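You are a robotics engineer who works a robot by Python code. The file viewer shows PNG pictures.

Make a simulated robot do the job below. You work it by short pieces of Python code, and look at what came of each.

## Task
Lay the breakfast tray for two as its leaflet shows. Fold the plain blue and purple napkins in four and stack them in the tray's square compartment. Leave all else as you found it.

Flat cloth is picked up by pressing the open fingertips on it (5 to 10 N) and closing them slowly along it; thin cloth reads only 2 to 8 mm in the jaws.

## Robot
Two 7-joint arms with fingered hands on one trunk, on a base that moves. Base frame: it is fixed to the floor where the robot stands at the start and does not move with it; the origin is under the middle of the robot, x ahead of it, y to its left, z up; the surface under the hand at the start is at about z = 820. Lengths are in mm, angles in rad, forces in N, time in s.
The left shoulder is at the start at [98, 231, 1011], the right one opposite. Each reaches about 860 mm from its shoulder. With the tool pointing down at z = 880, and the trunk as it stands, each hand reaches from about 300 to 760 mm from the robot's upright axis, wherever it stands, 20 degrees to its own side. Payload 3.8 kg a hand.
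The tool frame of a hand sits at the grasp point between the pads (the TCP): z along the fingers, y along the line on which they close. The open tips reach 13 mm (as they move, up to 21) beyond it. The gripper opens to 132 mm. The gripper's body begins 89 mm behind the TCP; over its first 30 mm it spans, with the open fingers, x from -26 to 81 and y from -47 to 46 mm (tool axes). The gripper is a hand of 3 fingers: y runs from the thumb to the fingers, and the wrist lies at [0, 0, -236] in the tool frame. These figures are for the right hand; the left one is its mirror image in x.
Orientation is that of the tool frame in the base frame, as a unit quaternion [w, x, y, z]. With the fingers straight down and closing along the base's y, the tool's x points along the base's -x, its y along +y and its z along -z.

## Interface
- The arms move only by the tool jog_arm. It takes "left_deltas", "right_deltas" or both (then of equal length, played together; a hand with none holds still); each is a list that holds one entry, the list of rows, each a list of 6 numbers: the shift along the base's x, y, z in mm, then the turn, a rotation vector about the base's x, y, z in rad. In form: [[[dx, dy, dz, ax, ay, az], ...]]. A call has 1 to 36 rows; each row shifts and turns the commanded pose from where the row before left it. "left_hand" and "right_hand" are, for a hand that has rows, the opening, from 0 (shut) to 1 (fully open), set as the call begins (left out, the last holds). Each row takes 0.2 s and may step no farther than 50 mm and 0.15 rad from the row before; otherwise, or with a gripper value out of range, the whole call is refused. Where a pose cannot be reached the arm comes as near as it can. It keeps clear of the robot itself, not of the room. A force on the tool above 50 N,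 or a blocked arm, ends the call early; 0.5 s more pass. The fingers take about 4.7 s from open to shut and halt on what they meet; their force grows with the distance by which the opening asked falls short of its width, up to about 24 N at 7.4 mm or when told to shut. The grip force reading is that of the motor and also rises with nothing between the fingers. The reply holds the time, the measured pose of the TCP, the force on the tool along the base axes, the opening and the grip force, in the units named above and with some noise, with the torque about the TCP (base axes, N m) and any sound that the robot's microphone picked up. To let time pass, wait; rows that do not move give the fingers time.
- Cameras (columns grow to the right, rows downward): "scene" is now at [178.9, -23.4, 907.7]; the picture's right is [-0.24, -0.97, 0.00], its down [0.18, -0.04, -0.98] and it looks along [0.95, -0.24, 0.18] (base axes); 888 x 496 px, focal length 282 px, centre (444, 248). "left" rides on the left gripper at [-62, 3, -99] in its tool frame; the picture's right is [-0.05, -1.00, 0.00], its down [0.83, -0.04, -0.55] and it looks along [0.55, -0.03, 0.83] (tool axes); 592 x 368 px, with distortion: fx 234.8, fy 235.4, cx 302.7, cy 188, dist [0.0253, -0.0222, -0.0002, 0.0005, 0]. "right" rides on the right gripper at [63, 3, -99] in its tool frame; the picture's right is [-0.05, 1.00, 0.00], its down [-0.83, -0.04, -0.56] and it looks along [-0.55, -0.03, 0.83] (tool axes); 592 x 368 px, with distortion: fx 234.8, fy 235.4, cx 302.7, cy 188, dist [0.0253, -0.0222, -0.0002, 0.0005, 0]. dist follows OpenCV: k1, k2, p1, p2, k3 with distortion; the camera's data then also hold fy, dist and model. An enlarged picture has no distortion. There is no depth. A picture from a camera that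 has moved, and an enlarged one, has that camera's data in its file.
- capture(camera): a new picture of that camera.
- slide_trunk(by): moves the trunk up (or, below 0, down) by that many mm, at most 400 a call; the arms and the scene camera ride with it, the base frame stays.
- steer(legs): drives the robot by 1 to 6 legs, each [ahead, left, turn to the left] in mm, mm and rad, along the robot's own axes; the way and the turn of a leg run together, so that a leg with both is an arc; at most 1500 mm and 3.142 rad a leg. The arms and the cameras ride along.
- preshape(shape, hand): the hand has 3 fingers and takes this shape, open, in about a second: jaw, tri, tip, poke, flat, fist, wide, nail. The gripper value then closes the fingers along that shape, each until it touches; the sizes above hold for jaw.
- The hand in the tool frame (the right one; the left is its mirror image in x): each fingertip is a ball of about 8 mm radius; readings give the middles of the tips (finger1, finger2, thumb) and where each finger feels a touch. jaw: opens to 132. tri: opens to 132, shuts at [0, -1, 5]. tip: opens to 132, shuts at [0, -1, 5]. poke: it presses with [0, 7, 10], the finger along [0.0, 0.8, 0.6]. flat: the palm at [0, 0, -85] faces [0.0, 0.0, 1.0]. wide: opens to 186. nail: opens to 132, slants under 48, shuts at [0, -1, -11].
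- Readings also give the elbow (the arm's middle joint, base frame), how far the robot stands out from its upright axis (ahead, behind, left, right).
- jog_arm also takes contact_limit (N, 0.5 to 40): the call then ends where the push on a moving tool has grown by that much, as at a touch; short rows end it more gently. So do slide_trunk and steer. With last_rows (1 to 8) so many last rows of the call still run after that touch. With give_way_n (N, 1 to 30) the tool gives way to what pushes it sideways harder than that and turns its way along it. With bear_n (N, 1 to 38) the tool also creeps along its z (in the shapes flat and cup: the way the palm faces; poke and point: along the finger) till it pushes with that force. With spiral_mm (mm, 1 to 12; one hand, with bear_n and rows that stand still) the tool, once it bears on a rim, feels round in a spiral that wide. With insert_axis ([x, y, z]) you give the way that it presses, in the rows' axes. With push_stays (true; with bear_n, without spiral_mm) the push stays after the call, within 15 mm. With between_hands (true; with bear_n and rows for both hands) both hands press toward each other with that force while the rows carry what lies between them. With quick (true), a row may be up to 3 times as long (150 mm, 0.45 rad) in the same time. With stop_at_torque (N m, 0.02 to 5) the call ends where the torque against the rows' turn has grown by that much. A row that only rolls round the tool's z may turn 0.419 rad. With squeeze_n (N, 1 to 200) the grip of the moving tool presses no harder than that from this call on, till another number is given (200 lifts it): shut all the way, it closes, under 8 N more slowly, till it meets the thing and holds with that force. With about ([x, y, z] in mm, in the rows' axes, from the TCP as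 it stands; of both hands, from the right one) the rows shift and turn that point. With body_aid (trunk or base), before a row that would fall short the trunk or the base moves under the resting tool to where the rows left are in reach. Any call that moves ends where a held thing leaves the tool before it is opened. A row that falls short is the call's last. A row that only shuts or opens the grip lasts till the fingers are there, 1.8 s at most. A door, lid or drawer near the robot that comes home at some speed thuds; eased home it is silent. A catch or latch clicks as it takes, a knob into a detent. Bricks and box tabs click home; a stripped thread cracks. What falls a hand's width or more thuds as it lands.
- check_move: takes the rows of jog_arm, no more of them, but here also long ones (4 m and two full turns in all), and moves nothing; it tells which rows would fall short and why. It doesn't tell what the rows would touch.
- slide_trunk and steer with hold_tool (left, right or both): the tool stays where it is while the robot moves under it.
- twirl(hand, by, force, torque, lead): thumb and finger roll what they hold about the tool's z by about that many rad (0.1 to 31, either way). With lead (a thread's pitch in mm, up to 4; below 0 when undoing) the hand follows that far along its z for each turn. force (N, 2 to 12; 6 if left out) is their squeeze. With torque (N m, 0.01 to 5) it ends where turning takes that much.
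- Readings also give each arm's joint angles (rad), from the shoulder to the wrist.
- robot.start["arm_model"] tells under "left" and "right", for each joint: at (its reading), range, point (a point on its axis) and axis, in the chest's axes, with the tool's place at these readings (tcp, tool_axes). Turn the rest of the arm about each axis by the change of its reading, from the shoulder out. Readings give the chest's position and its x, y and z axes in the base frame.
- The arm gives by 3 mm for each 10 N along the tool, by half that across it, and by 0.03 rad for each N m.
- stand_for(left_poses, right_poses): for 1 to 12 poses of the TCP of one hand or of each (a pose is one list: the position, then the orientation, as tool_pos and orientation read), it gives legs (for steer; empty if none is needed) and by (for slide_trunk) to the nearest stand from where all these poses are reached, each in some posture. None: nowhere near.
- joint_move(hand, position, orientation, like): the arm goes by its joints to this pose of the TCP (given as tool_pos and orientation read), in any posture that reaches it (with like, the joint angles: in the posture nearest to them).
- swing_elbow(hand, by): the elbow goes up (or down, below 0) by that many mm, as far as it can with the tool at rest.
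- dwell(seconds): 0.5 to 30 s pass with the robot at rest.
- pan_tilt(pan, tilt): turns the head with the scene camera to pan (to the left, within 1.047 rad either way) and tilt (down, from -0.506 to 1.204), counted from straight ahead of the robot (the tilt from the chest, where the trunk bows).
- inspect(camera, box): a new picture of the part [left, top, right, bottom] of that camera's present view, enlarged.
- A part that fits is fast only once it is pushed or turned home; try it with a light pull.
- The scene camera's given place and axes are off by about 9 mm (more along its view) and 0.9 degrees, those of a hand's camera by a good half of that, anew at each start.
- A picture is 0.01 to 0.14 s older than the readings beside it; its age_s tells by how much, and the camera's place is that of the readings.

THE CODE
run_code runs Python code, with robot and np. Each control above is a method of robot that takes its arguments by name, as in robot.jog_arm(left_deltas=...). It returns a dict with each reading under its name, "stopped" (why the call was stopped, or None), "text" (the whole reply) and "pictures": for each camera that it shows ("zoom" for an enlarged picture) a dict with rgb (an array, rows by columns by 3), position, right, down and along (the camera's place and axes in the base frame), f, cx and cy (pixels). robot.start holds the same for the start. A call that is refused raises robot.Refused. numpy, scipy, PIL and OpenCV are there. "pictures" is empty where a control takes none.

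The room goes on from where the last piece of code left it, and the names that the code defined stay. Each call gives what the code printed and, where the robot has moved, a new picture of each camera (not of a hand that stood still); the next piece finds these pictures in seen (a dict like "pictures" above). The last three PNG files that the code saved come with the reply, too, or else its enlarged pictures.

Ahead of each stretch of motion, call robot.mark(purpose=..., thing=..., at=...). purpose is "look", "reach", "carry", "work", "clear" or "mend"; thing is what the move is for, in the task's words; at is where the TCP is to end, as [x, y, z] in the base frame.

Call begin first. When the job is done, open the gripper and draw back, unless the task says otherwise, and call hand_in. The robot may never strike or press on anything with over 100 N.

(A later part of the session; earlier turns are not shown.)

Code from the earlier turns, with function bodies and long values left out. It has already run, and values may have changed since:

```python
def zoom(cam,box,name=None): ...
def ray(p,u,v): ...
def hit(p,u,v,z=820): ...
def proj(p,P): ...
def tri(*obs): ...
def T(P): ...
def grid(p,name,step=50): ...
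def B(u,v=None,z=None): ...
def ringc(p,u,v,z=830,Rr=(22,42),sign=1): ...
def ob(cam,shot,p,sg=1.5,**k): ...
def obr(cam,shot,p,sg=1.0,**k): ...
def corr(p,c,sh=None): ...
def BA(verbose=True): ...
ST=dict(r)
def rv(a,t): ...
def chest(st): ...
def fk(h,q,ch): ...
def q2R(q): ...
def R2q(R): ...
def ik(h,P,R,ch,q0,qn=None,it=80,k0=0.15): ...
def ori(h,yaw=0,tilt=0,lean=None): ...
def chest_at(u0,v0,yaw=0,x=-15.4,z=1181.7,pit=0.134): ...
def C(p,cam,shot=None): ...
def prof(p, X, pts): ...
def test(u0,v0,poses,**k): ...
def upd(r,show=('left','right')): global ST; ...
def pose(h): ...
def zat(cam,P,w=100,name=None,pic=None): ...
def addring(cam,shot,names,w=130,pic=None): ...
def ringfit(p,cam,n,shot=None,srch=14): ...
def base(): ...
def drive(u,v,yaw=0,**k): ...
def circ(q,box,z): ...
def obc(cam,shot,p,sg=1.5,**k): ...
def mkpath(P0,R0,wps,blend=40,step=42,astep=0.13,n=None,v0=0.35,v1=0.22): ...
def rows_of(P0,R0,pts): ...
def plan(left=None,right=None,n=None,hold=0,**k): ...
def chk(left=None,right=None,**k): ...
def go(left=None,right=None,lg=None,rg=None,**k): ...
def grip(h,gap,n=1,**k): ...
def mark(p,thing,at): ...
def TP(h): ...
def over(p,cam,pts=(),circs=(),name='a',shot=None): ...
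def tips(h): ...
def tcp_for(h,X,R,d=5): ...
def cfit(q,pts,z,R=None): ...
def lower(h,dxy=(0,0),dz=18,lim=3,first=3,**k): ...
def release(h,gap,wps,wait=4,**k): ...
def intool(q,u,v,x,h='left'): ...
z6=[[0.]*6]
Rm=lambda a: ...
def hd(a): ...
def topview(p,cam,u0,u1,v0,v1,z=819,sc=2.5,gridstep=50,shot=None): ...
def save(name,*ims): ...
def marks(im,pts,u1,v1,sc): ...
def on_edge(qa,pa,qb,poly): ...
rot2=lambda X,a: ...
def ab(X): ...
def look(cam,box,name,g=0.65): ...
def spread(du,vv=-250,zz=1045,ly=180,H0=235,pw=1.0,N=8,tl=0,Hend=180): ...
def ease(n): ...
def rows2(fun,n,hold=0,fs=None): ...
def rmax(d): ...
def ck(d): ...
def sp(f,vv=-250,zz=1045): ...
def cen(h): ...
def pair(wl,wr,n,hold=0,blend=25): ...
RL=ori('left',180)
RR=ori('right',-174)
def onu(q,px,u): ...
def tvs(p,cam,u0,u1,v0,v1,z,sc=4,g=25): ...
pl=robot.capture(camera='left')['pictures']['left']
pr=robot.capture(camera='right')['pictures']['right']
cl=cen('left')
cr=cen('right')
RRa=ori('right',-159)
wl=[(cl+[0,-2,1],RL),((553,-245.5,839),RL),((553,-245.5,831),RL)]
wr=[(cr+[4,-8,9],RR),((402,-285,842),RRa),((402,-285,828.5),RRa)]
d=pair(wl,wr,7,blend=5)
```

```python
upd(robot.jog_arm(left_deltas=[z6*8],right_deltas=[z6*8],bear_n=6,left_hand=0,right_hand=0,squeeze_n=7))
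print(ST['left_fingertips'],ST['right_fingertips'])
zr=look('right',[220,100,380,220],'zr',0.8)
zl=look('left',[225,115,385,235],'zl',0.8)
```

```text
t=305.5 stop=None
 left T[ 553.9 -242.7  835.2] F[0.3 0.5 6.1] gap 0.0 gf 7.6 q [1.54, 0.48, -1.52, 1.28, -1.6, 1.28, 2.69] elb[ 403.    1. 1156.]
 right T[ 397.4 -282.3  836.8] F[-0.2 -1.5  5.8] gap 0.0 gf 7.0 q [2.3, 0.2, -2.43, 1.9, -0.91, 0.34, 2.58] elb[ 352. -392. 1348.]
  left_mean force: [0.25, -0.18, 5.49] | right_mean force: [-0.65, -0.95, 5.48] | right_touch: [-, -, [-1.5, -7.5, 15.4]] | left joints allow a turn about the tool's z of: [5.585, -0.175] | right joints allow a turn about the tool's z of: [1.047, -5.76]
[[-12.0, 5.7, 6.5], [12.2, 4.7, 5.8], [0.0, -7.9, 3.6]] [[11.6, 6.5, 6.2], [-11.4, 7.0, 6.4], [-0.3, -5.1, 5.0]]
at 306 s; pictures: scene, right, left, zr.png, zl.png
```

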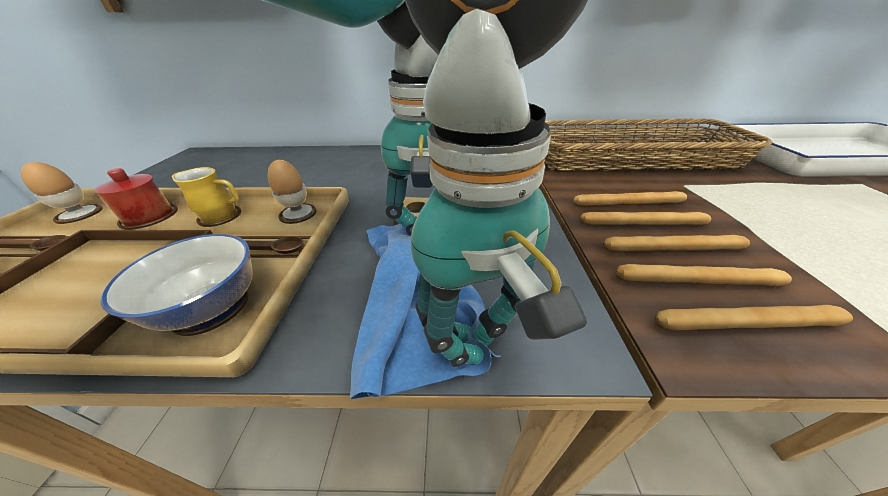

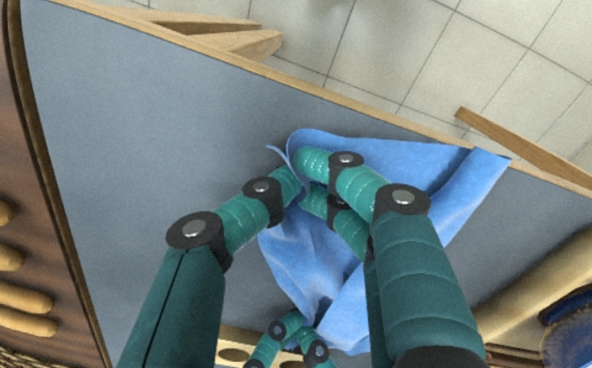

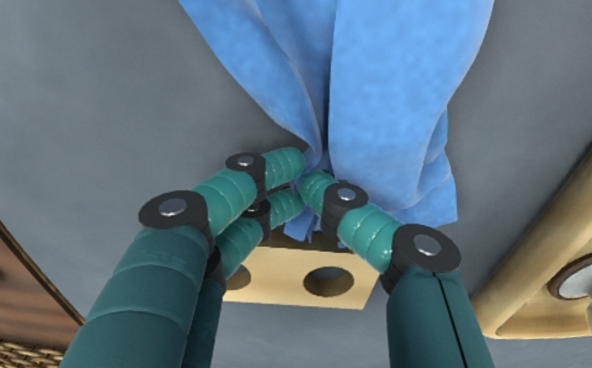

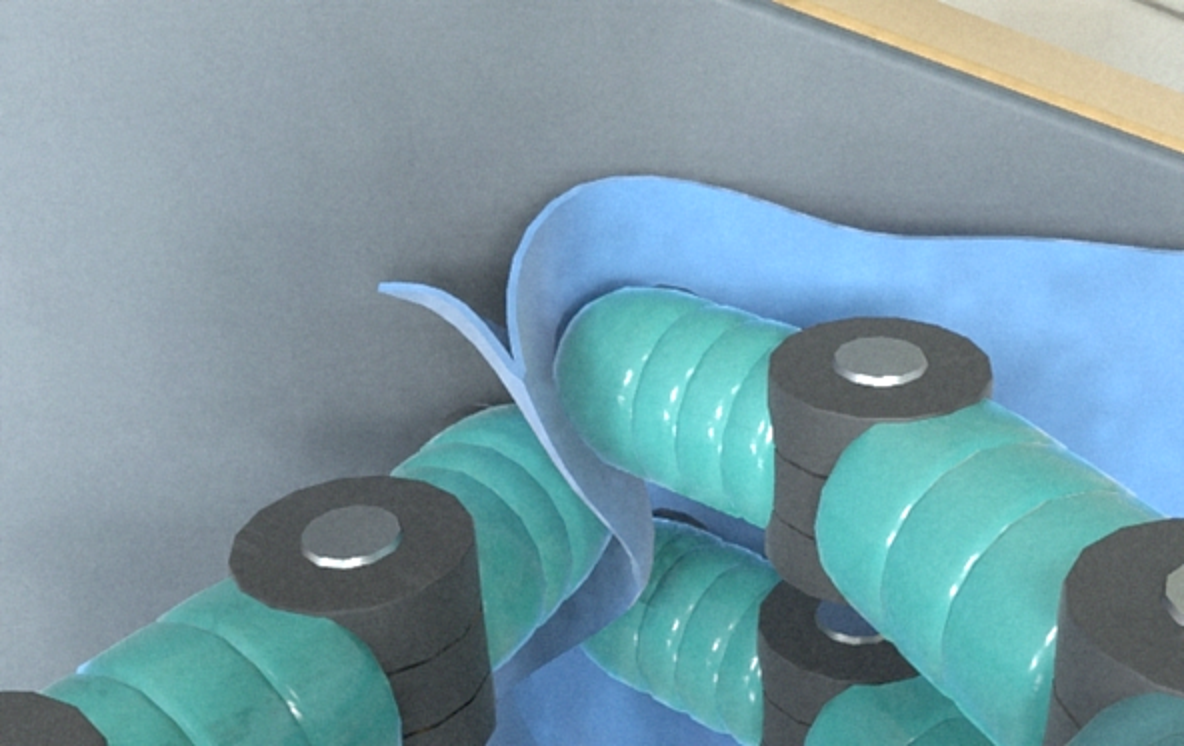

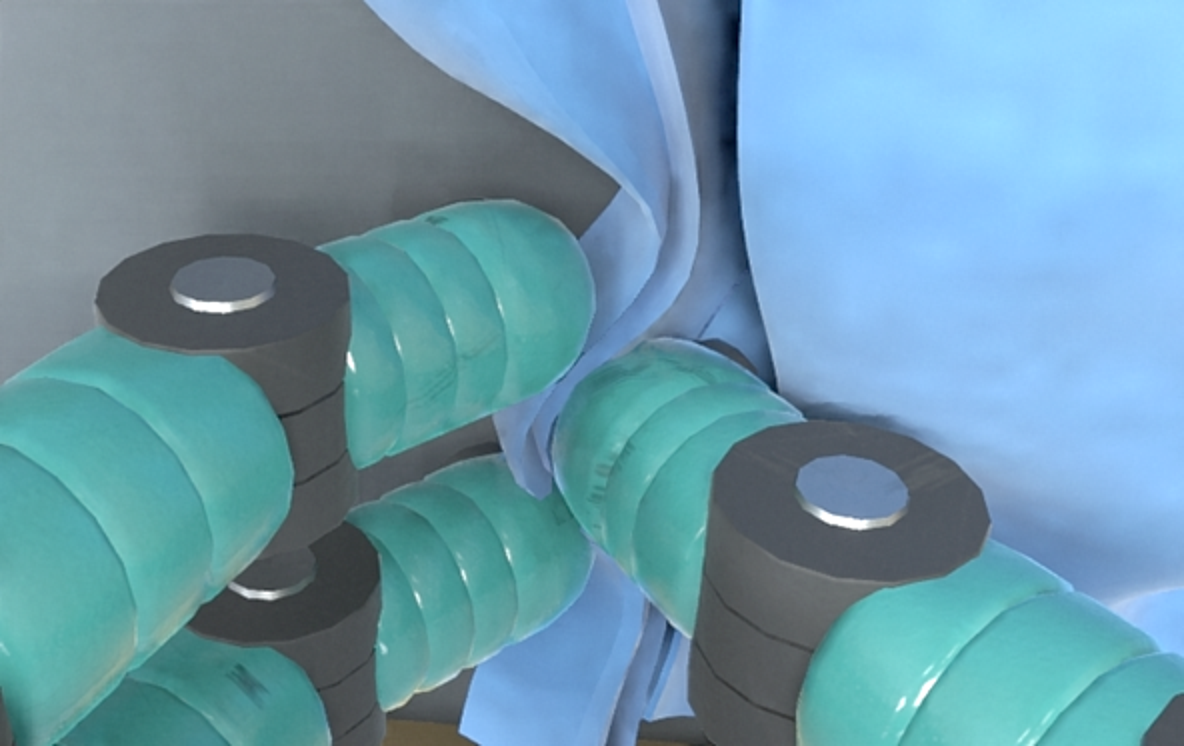

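```python
cl=cen('left');cr=cen('right')
mark('work','blue napkin',(385,-262,880))
wl=[(cl+[0,0,10],RL),((553,-248,875),RL)];wr=[(cr+[0,0,10],RRa),((389,-264,873),RR)]
d=pair(wl,wr,7,blend=5,hold=1)
if ck(d):
    upd(robot.jog_arm(**d))
    print(ST['left_fingertips'],ST['right_fingertips'])
    zr=look('right',[200,90,400,368],'zr',0.8)
    zl=look('left',[205,95,405,255],'zl',0.8)
```

```text
{'left_deltas': (np.float64(9.0), np.float64(0.003)), 'right_deltas': (np.float64(11.0), np.float64(0.068))} ['every row is in reach']
t=307.4 stop=None
 left T[ 552.5 -245.1  876.8] F[ 0.1 -0.2 -0.4] gap 0.0 gf 6.8 q [1.6, 0.51, -1.48, 1.33, -1.55, 1.35, 2.71] elb[ 405.    6. 1179.]
 right T[ 385.9 -262.9  881.8] F[-0.1 -0.4  0. ] gap 0.0 gf 6.6 q [2.43, 0.22, -2.37, 1.95, -0.74, 0.39, 2.75] elb[ 328. -385. 1385.]
  left joints allow a turn about the tool's z of: [5.585, -0.175] | right joints allow a turn about the tool's z of: [1.047, -6.109]
[[-12.0, 5.7, 6.5], [12.2, 4.7, 5.8], [0.0, -7.9, 3.6]] [[11.6, 6.5, 6.2], [-11.4, 7.0, 6.4], [-0.3, -5.1, 5.0]]
at 307 s; pictures: scene, right, left, zr.png, zl.png
```

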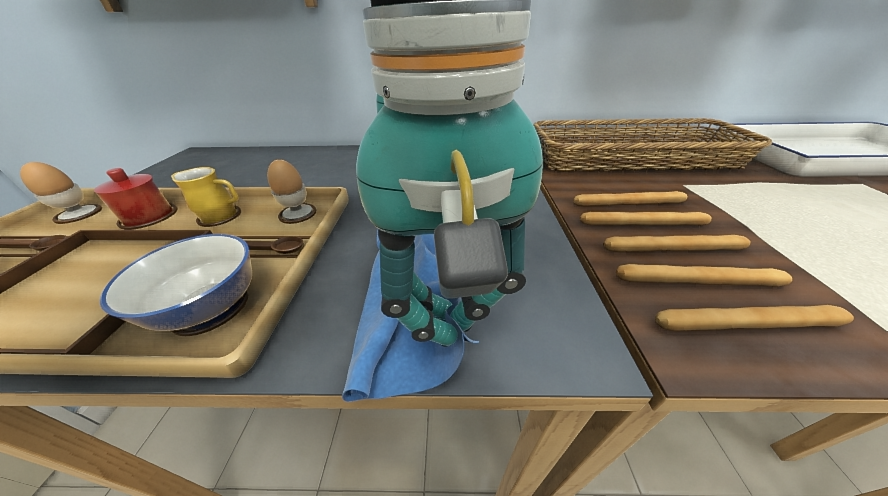

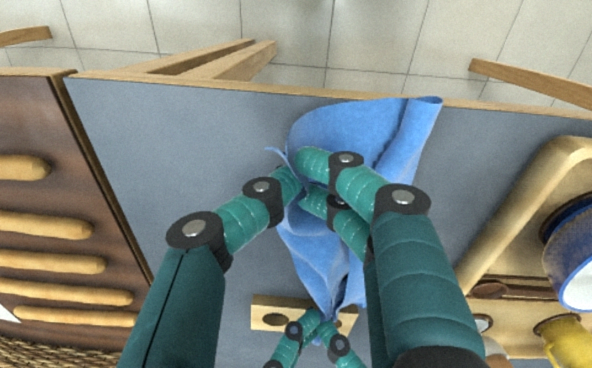

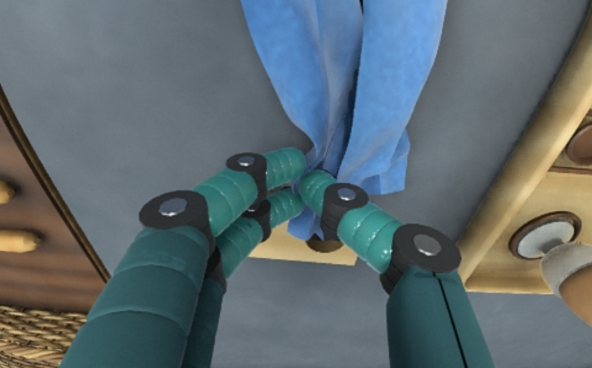

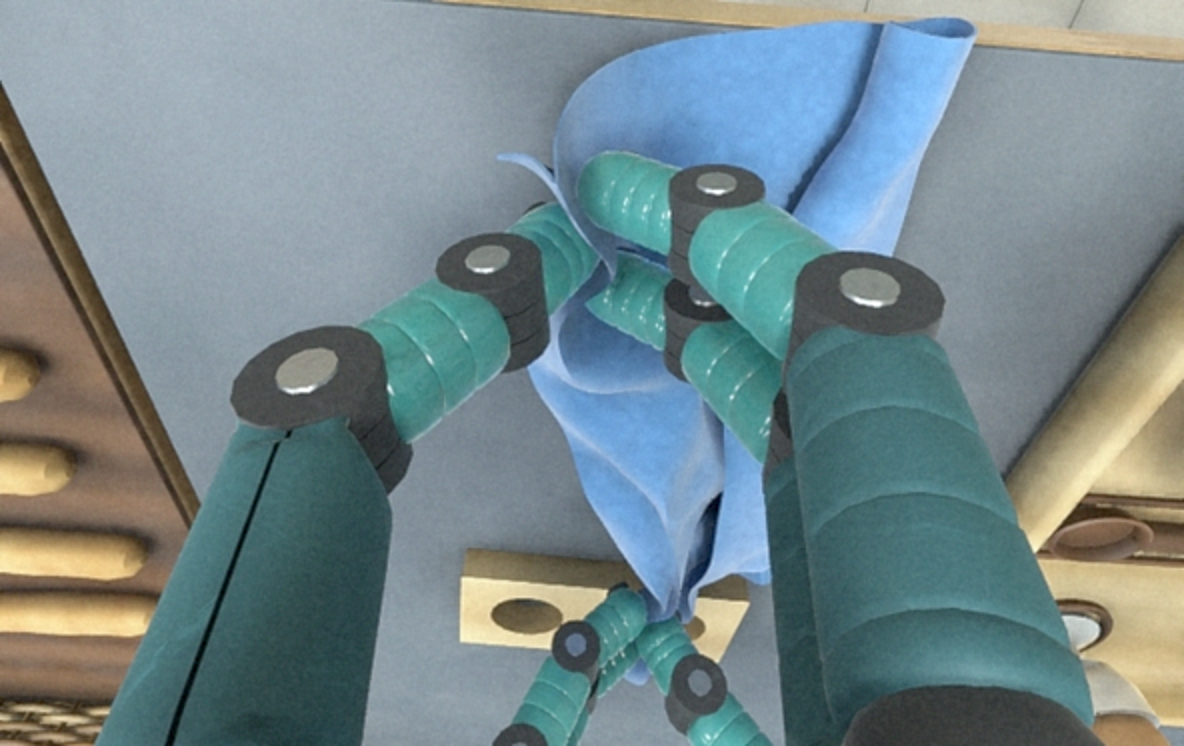

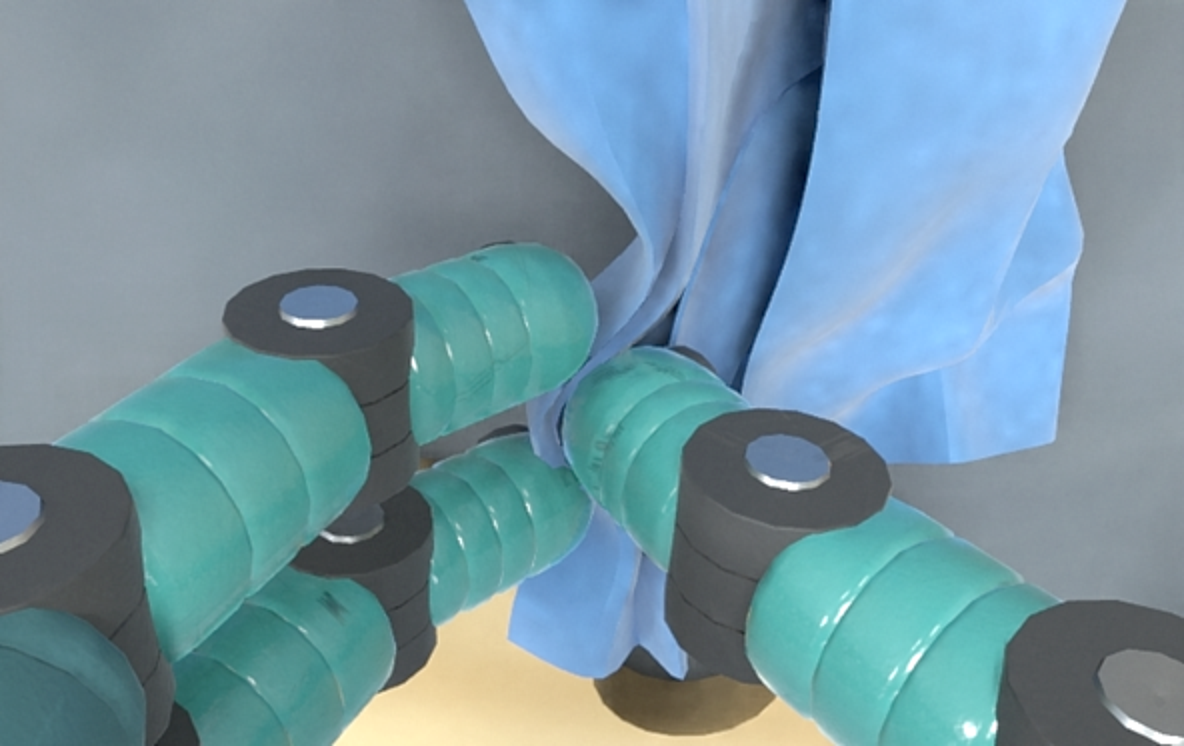

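```python
zr=look('right',[285,275,375,355],'zr',0.8)
zl=look('left',[270,130,370,250],'zl',0.8)
```

```text
at 307 s; pictures: zr.png, zl.png
```

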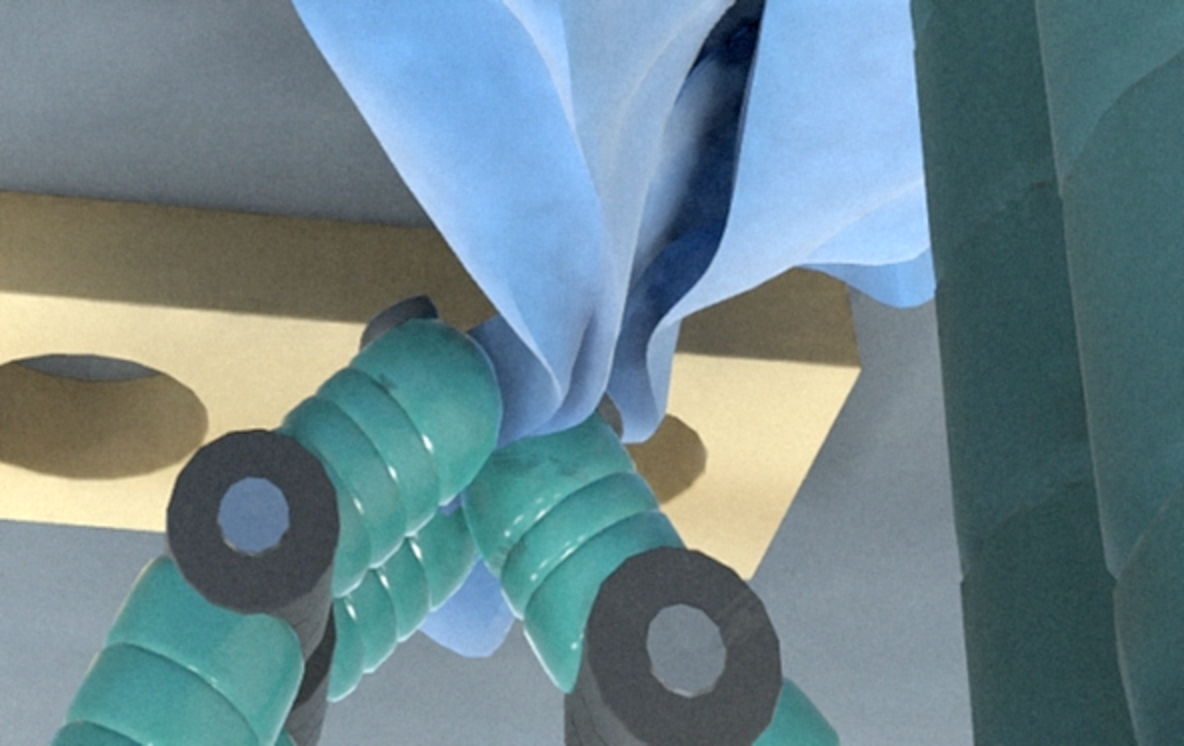

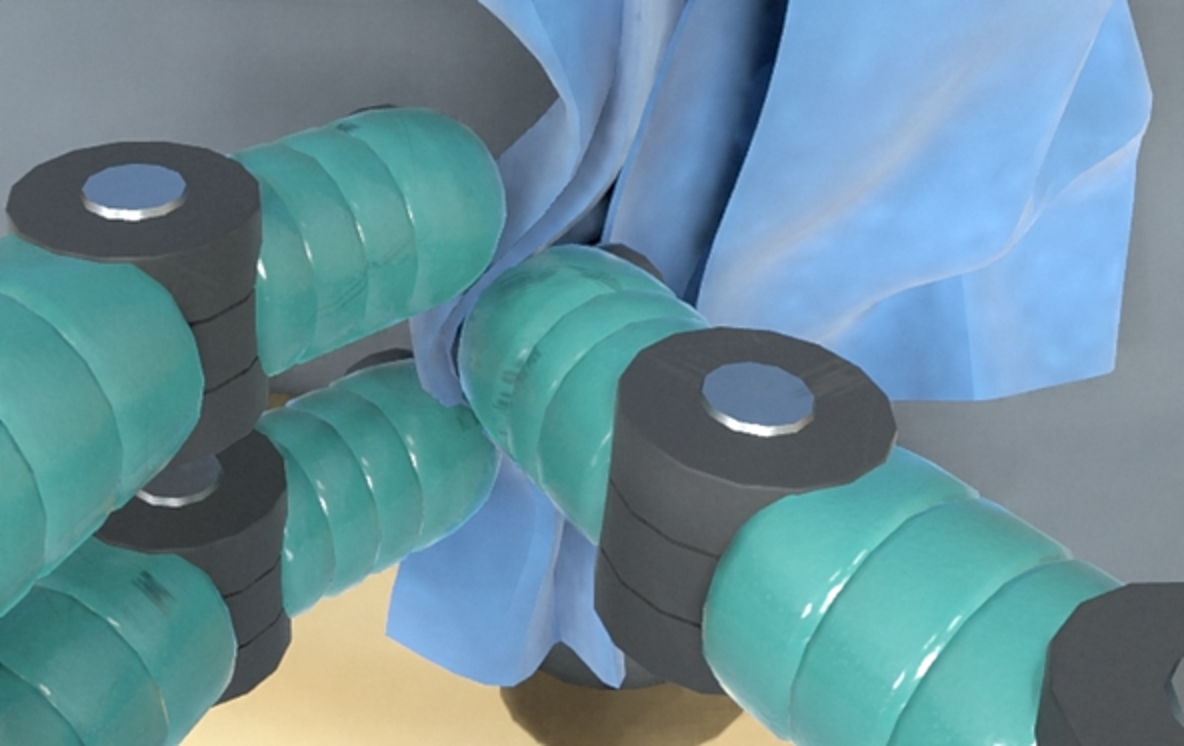

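```python
RLt=ori('left',180,20,90)
wl=[((553,-246,960),RLt),((553,-245,1050),RLt)];wr=[((386,-252,960),RR),((385,-245,1050),RR)]
d=pair(wl,wr,11,hold=2)
if ck(d):
    mark('work','blue napkin',(382,-243,1060))
    upd(robot.jog_arm(**d))
    print(ST['left_fingertips'],ST['right_fingertips'])
    zr=look('right',[200,60,400,368],'zr',0.8)
    zs=look('scene',[280,0,560,400],'zs',0.9)
```

```text
{'left_deltas': (np.float64(21.0), np.float64(0.083)), 'right_deltas': (np.float64(21.0), np.float64(0.001))} ['every row is in reach']
t=310.1 stop=None
 left T[ 553.1 -244.4 1054.8] F[ 0.3 -0.  -0.4] gap 0.0 gf 6.9 q [2.02, 0.38, -1.6, 1.1, -1.3, 1.76, 2.64] elb[ 388.  -76. 1300.]
 right T[ 381.5 -243.5 1060.4] F[-0.1 -0.6  0.1] gap 0.0 gf 7.1 q [2.66, 0.52, -2.14, 1.91, -0.56, 0.87, 2.63] elb[ 271. -460. 1470.]
  left_mean force: [0.02, -0.07, -0.59] | right_mean force: [-0.06, -0.31, 0.31] | left joints allow a turn about the tool's z of: [5.585, -0.349] | right joints allow a turn about the tool's z of: [1.047, -6.109]
[[-12.0, 5.7, 6.5], [12.2, 4.7, 5.8], [0.0, -7.9, 3.6]] [[11.6, 6.5, 6.2], [-11.4, 7.0, 6.4], [-0.3, -5.1, 5.0]]
at 311 s; pictures: scene, right, left, zr.png, zs.png
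```

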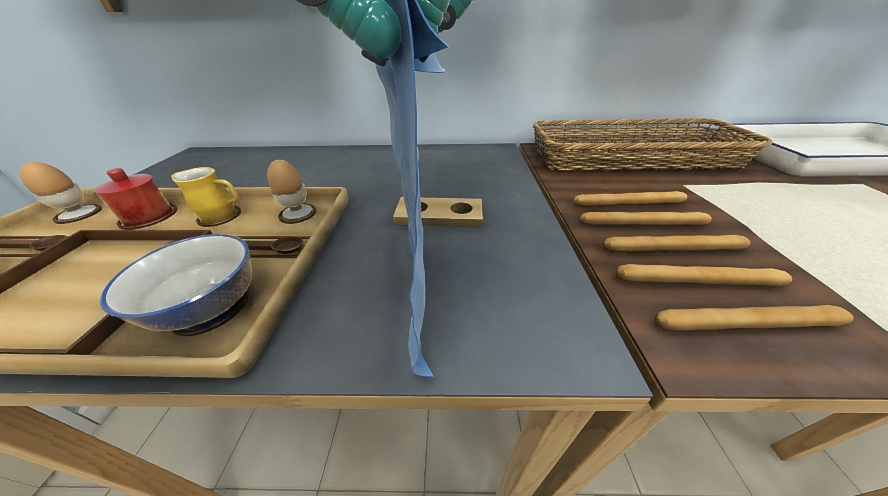

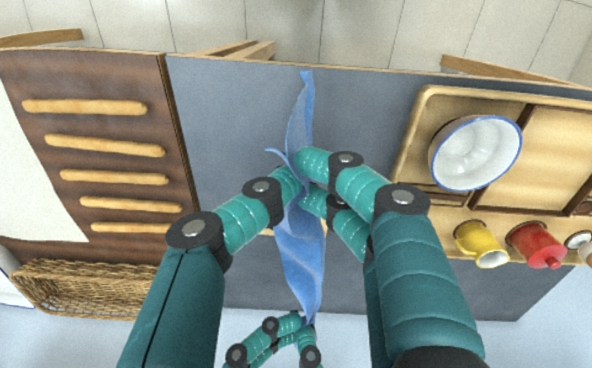

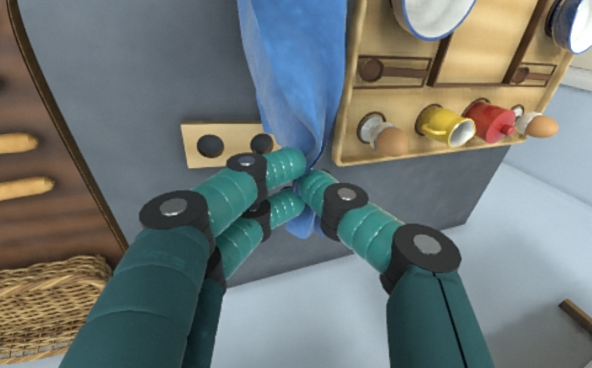

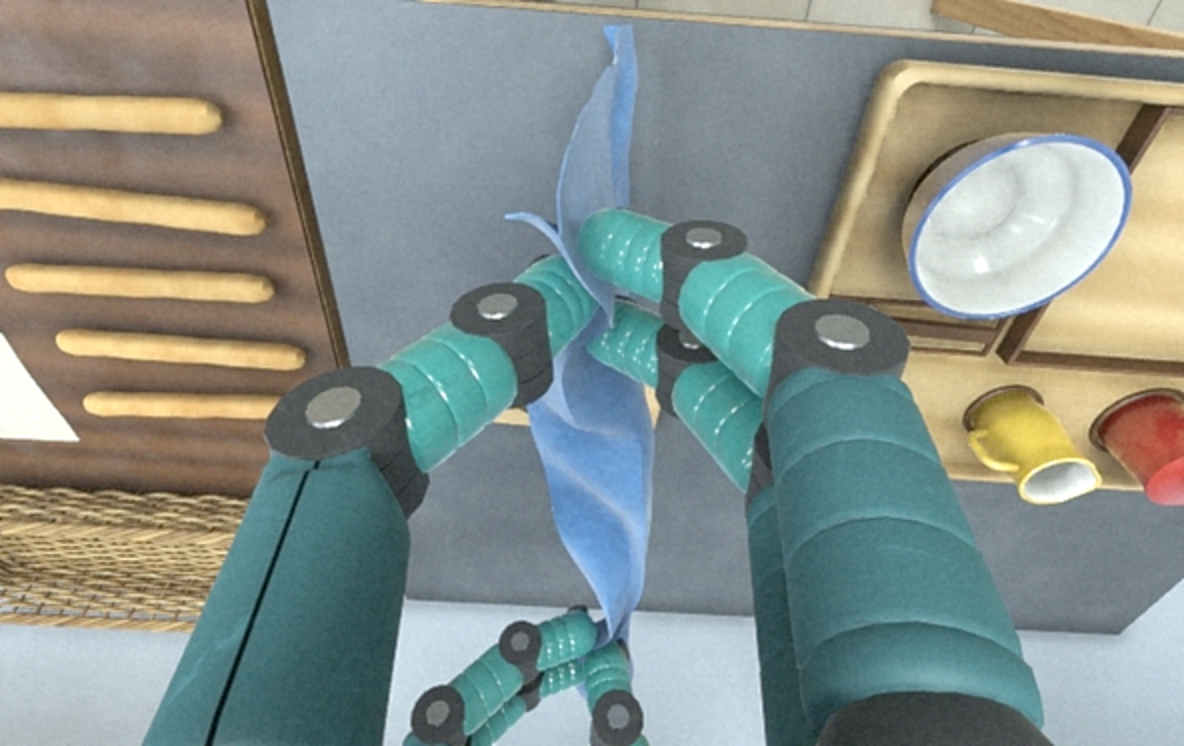

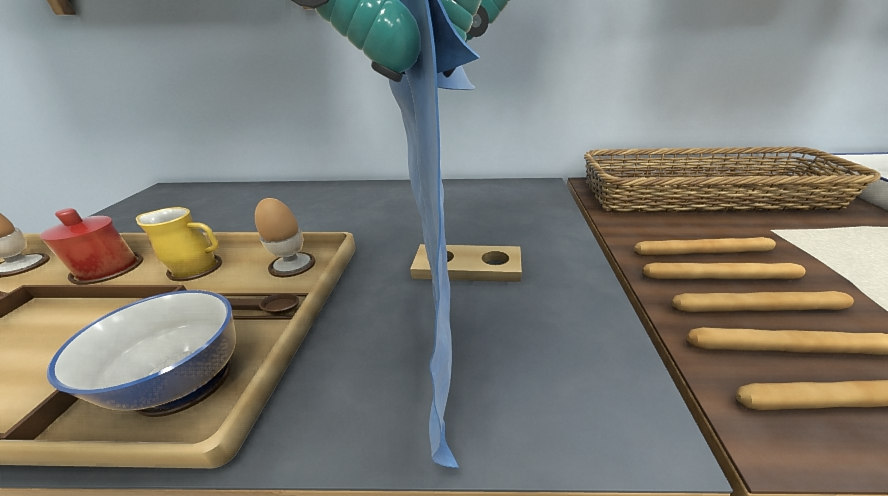

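```python
pts=[(-318,1043),(-322,1018),(-176,905)]
wl=[((553,v-5,z+1),RL) for v,z in pts];wr=[((385,v+3,z),RR) for v,z in pts]
d=pair(wl,wr,18,hold=2,blend=15)
if ck(d):
    mark('work','blue napkin',(382,-172,914))
    upd(robot.jog_arm(**d))
    zs=look('scene',[280,160,600,420],'zs',0.9)
    pl=robot.capture(camera='left')['pictures']['left'];pr=robot.capture(camera='right')['pictures']['right']
    save('tv',topview(zs,'scene',336,631,-350,-130,z=819,sc=2.8),tvs(pl,'left',336,631,-350,-130,819,2.8,50),tvs(pr,'right',336,631,-350,-130,819,2.8,50))
```

```text
{'left_deltas': (np.float64(19.0), np.float64(0.077)), 'right_deltas': (np.float64(19.0), np.float64(0.0))} ['every row is in reach']
t=316.5 stop=None
 left T[ 553.3 -178.7  911.2] F[ 0.3 -0.2  0.5] gap 0.0 gf 6.8 q [1.7, 0.72, -1.6, 1.49, -1.43, 1.29, 2.67] elb[ 394.   60. 1228.]
 right T[ 380.8 -170.9  915.7] F[ 0.  -0.1  0.5] gap 0.0 gf 7.2 q [2.45, 0.13, -2.18, 1.72, -0.64, 0.63, 2.78] elb[ 314. -353. 1380.]
  left_mean force: [0.0, -0.41, 0.25] | right_mean force: [-0.02, 0.06, 0.67] | left joints allow a turn about the tool's z of: [5.585, -0.349] | right joints allow a turn about the tool's z of: [1.222, -6.109]
at 317 s; pictures: scene, right, left, zs.png, tv.png
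```

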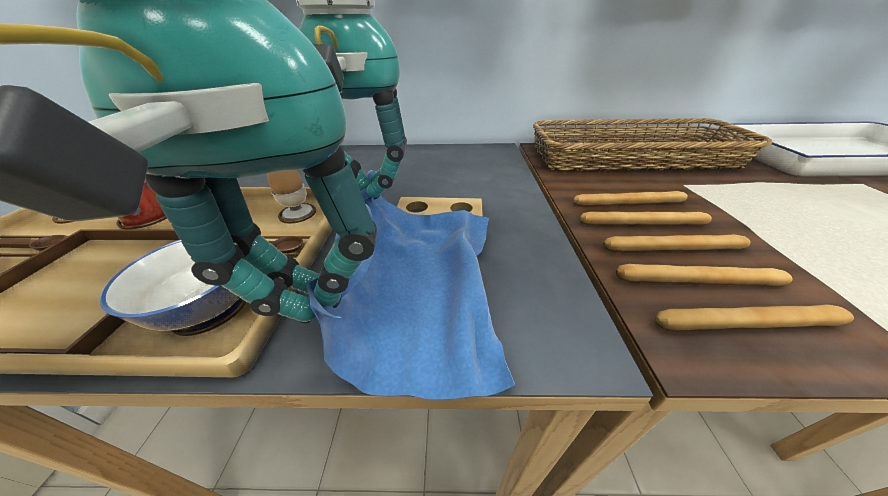

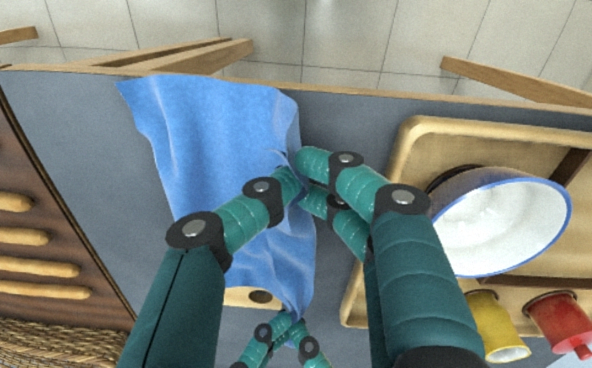

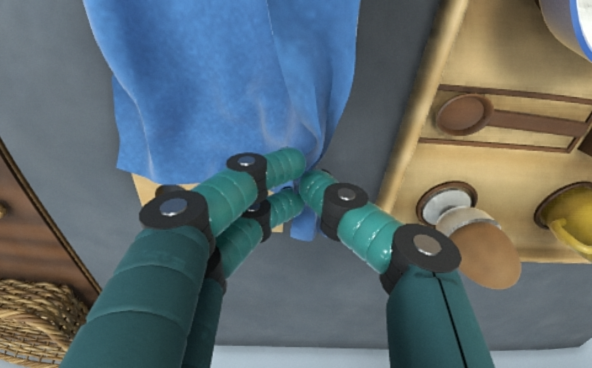

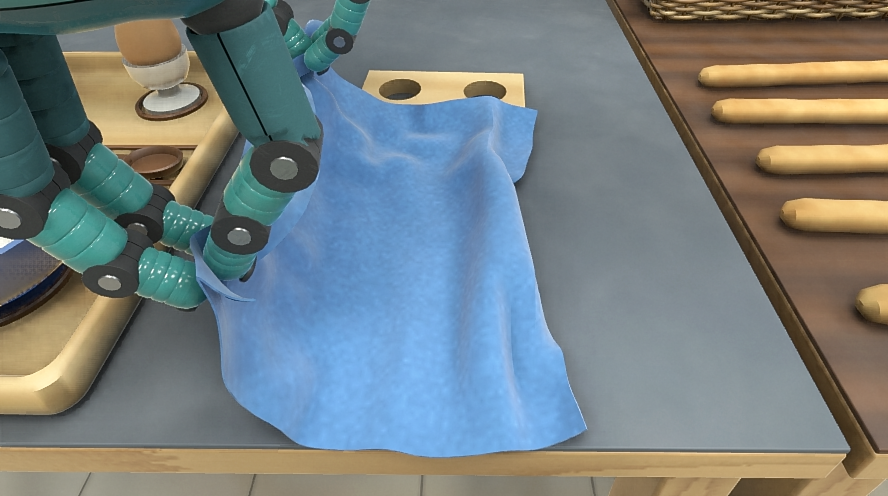

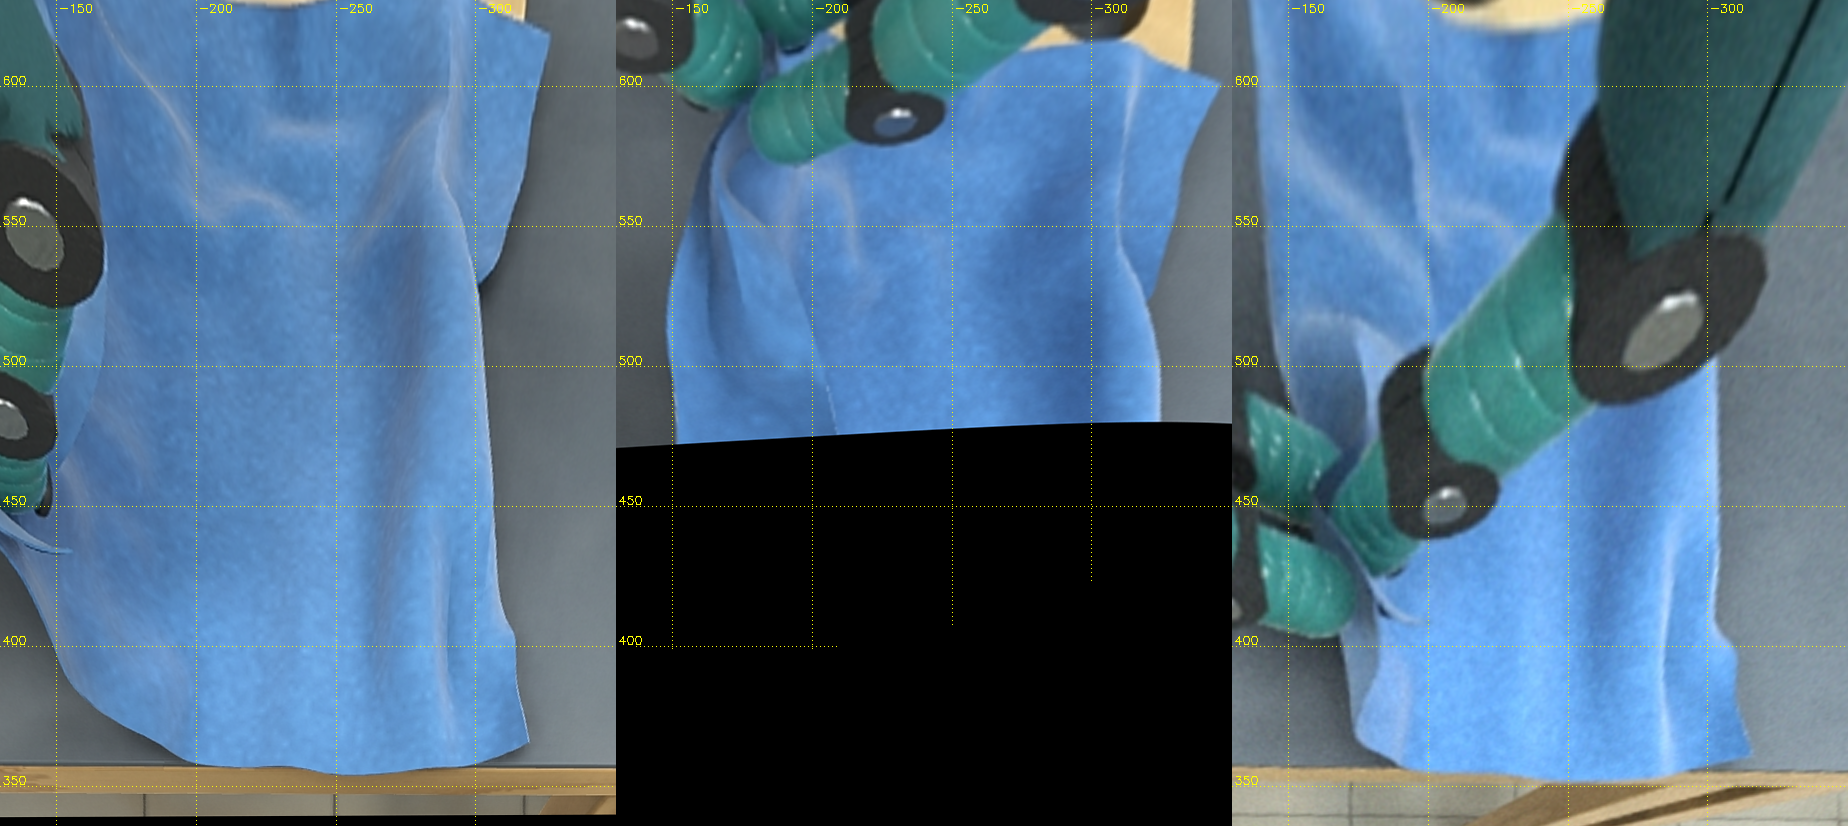

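```python
wl=[((541,-116,898),RL)];wr=[((373,-108,897),RR)]
d=pair(wl,wr,7,hold=1)
if ck(d):
    mark('work','blue napkin',(370,-106,906))
    upd(robot.jog_arm(**d))
    zs=look('scene',[230,160,560,420],'zs',0.9)
    pl=robot.capture(camera='left')['pictures']['left'];pr=robot.capture(camera='right')['pictures']['right']
    save('tv',topview(zs,'scene',331,631,-320,-100,z=819,sc=2.8),tvs(pl,'left',331,631,-320,-100,819,2.8,50),tvs(pr,'right',331,631,-320,-100,819,2.8,50))
```

```text
{'left_deltas': (np.float64(15.0), np.float64(0.002)), 'right_deltas': (np.float64(15.0), np.float64(0.001))} ['every row is in reach']
t=318.2 stop=None
 left T[ 540.6 -114.3  902.9] F[ 0.1 -0.5 -0.1] gap 0.0 gf 7.0 q [1.66, 0.9, -1.61, 1.63, -1.46, 1.25, 2.61] elb[ 372.  117. 1229.]
 right T[ 369.8 -106.7  908. ] F[-0.  -0.3 -0.1] gap 0.0 gf 7.3 q [2.43, -0.03, -2.11, 1.51, -0.59, 0.73, 2.8] elb[ 305. -312. 1351.]
  left joints allow a turn about the tool's z of: [5.585, -0.349] | right joints allow a turn about the tool's z of: [1.047, -6.109]
at 318 s; pictures: scene, right, left, zs.png, tv.png
```

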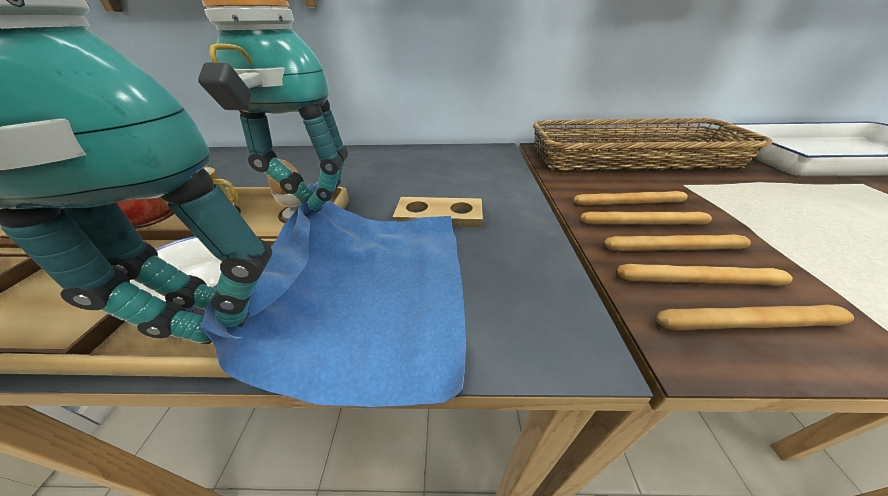

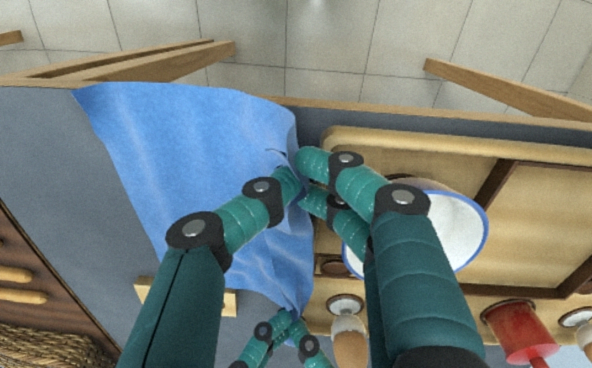

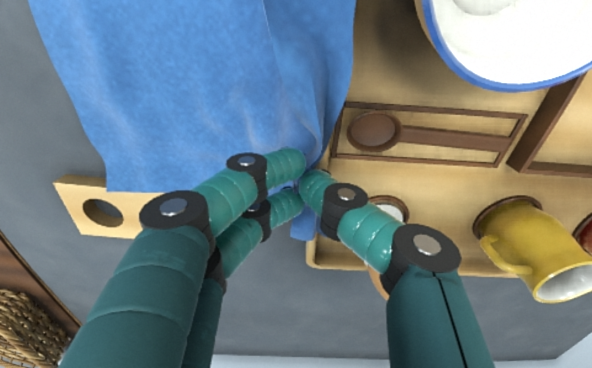

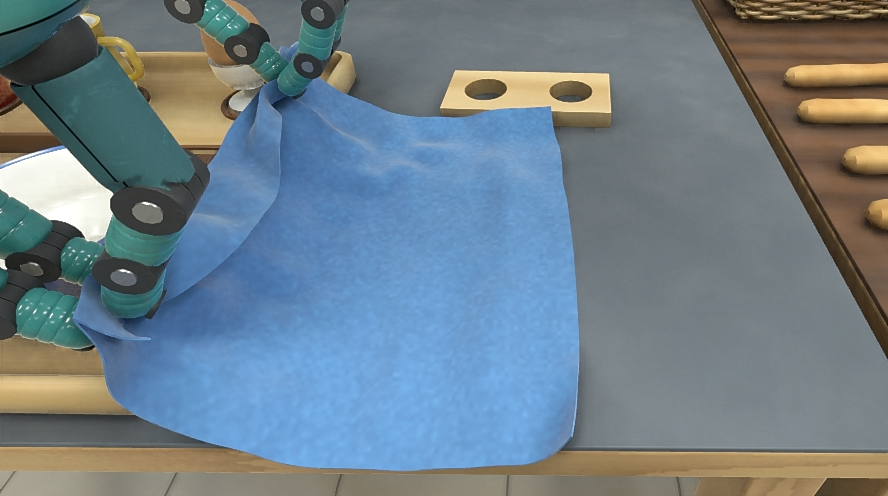

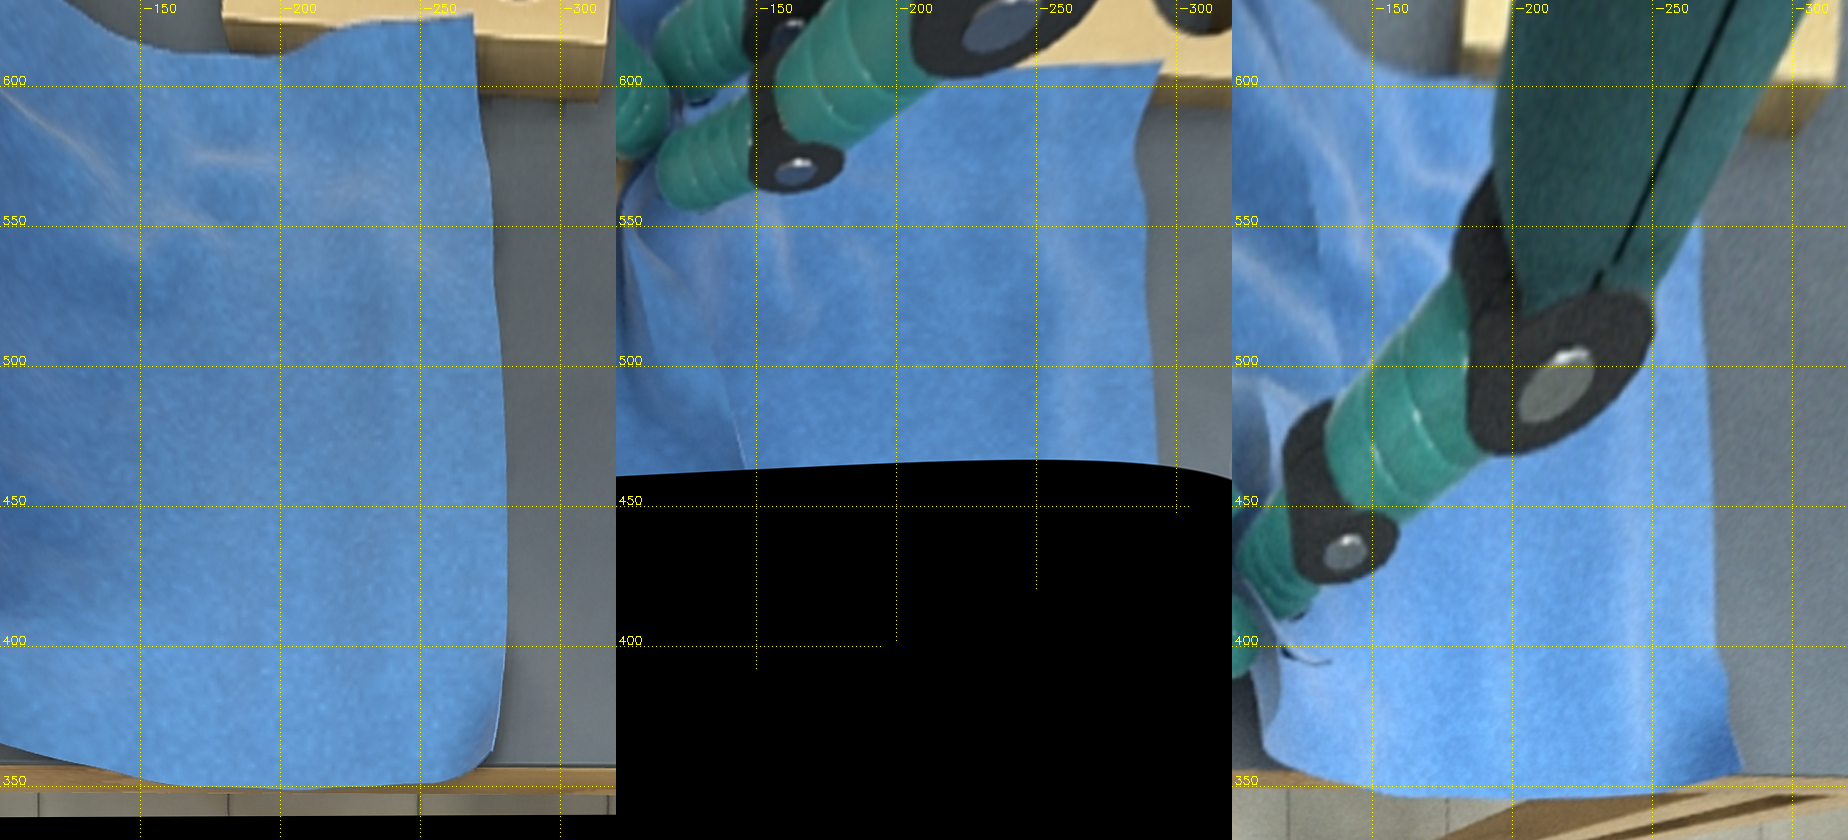

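```python
zs=look('scene',[180,300,490,420],'zs',0.9)
zr=look('right',[50,60,350,220],'zr',0.9)
```

```text
at 318 s; pictures: zs.png, zr.png
```

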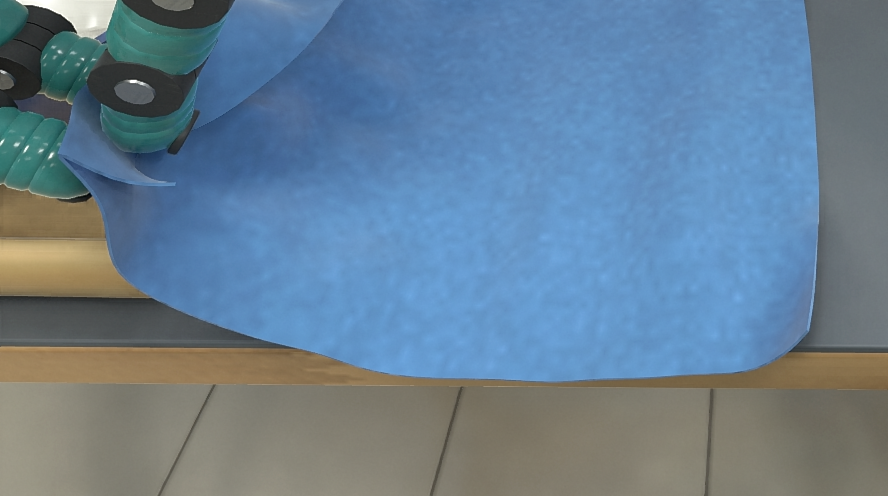

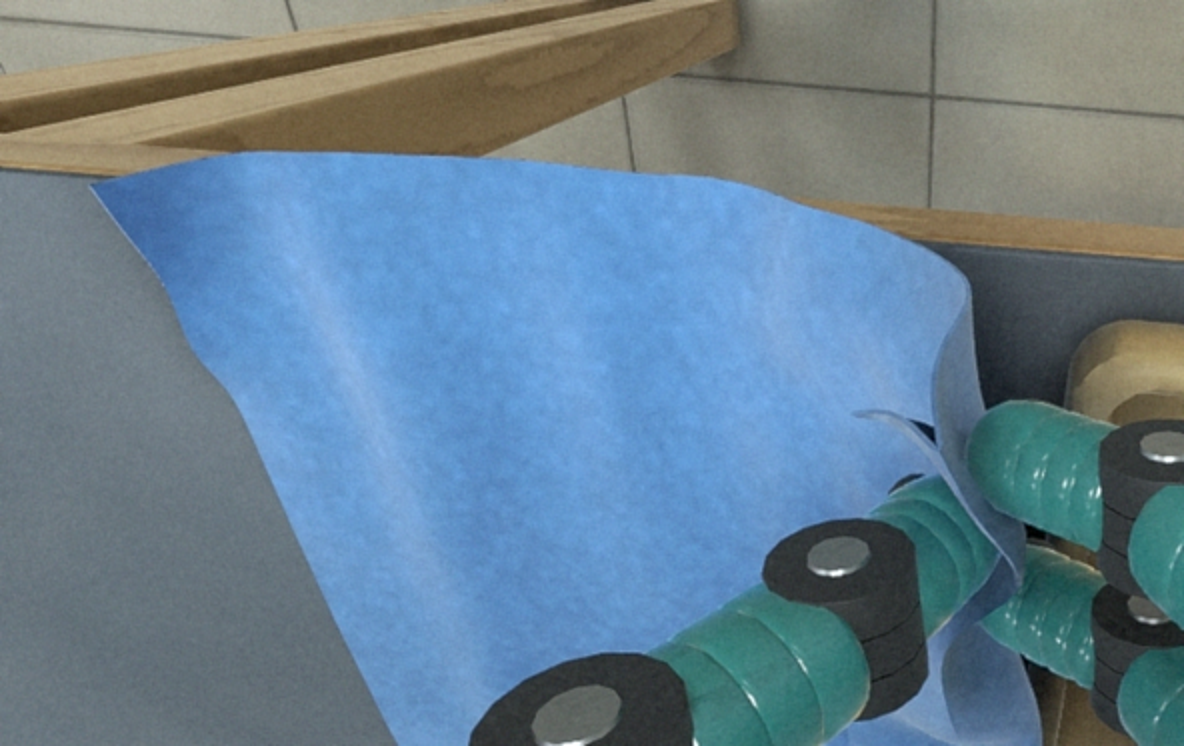

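```python
qs=C(zs,'scene');qr=C(zr,'right')
# corner correspondences
for nm,a,b in [('K3',(808,331),(92,185)),('K4',(176,184),(853,413)),('apex',(58,153),(945,470))]:
    X,e=tri((qs,*a),(qr,b[0]/2,b[1]/2));print(nm,T(X),e)
qr2=dict(qr);qr2['position']=qr['position']+B(4,-5,0)
poly=np.array([(92,185),(230,153),(400,155),(560,164),(700,176),(750,186),(850,216),(930,250),(968,280),(965,305),(942,340),(932,390),(935,440),(945,470)])/2
P=[]
for a in [(808,331),(752,370),(560,381),(400,375),(300,351),(200,320),(150,297),(115,268),(104,230),(97,200),(58,153)]:
    X,e=on_edge(qs,a,qr2,poly);P.append(X);print(a,X.round(),e)
P.append(T(tri((qs,176,184),(qr2,853/2,413/2))[0]))
P=np.array(P);print(np.cumsum(np.linalg.norm(np.diff(P,axis=0),axis=1)).round())
```

```text
K3 [ 355.7 -274.6  828.7] [2.4, 2.4]
K4 [ 363.1 -126.3  888. ] [1.1, 1.1]
apex [ 359.6 -112.1  907. ] [0.3, 0.3]
(808, 331) [ 356. -275.  832.] 0.2
(752, 370) [ 353. -260.  818.] 0.0
(560, 381) [ 487. -123.  481.] 0.0
(400, 375) [ 352. -162.  815.] 0.0
(300, 351) [ 351. -141.  833.] 0.5
(200, 320) [ 343. -135.  868.] 0.6
(150, 297) [ 340. -132.  883.] 0.0
(115, 268) [ 330. -147.  914.] 0.0
(104, 230) [ 326. -158.  933.] 0.0
(97, 200) [ 324. -164.  944.] 0.0
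(58, 153) [ 355. -118.  913.] 0.0
[  21.  409.  771.  799.  835.  850.  886.  909.  921.  984. 1008.]
at 318 s; pictures: none, as the robot has not moved
```

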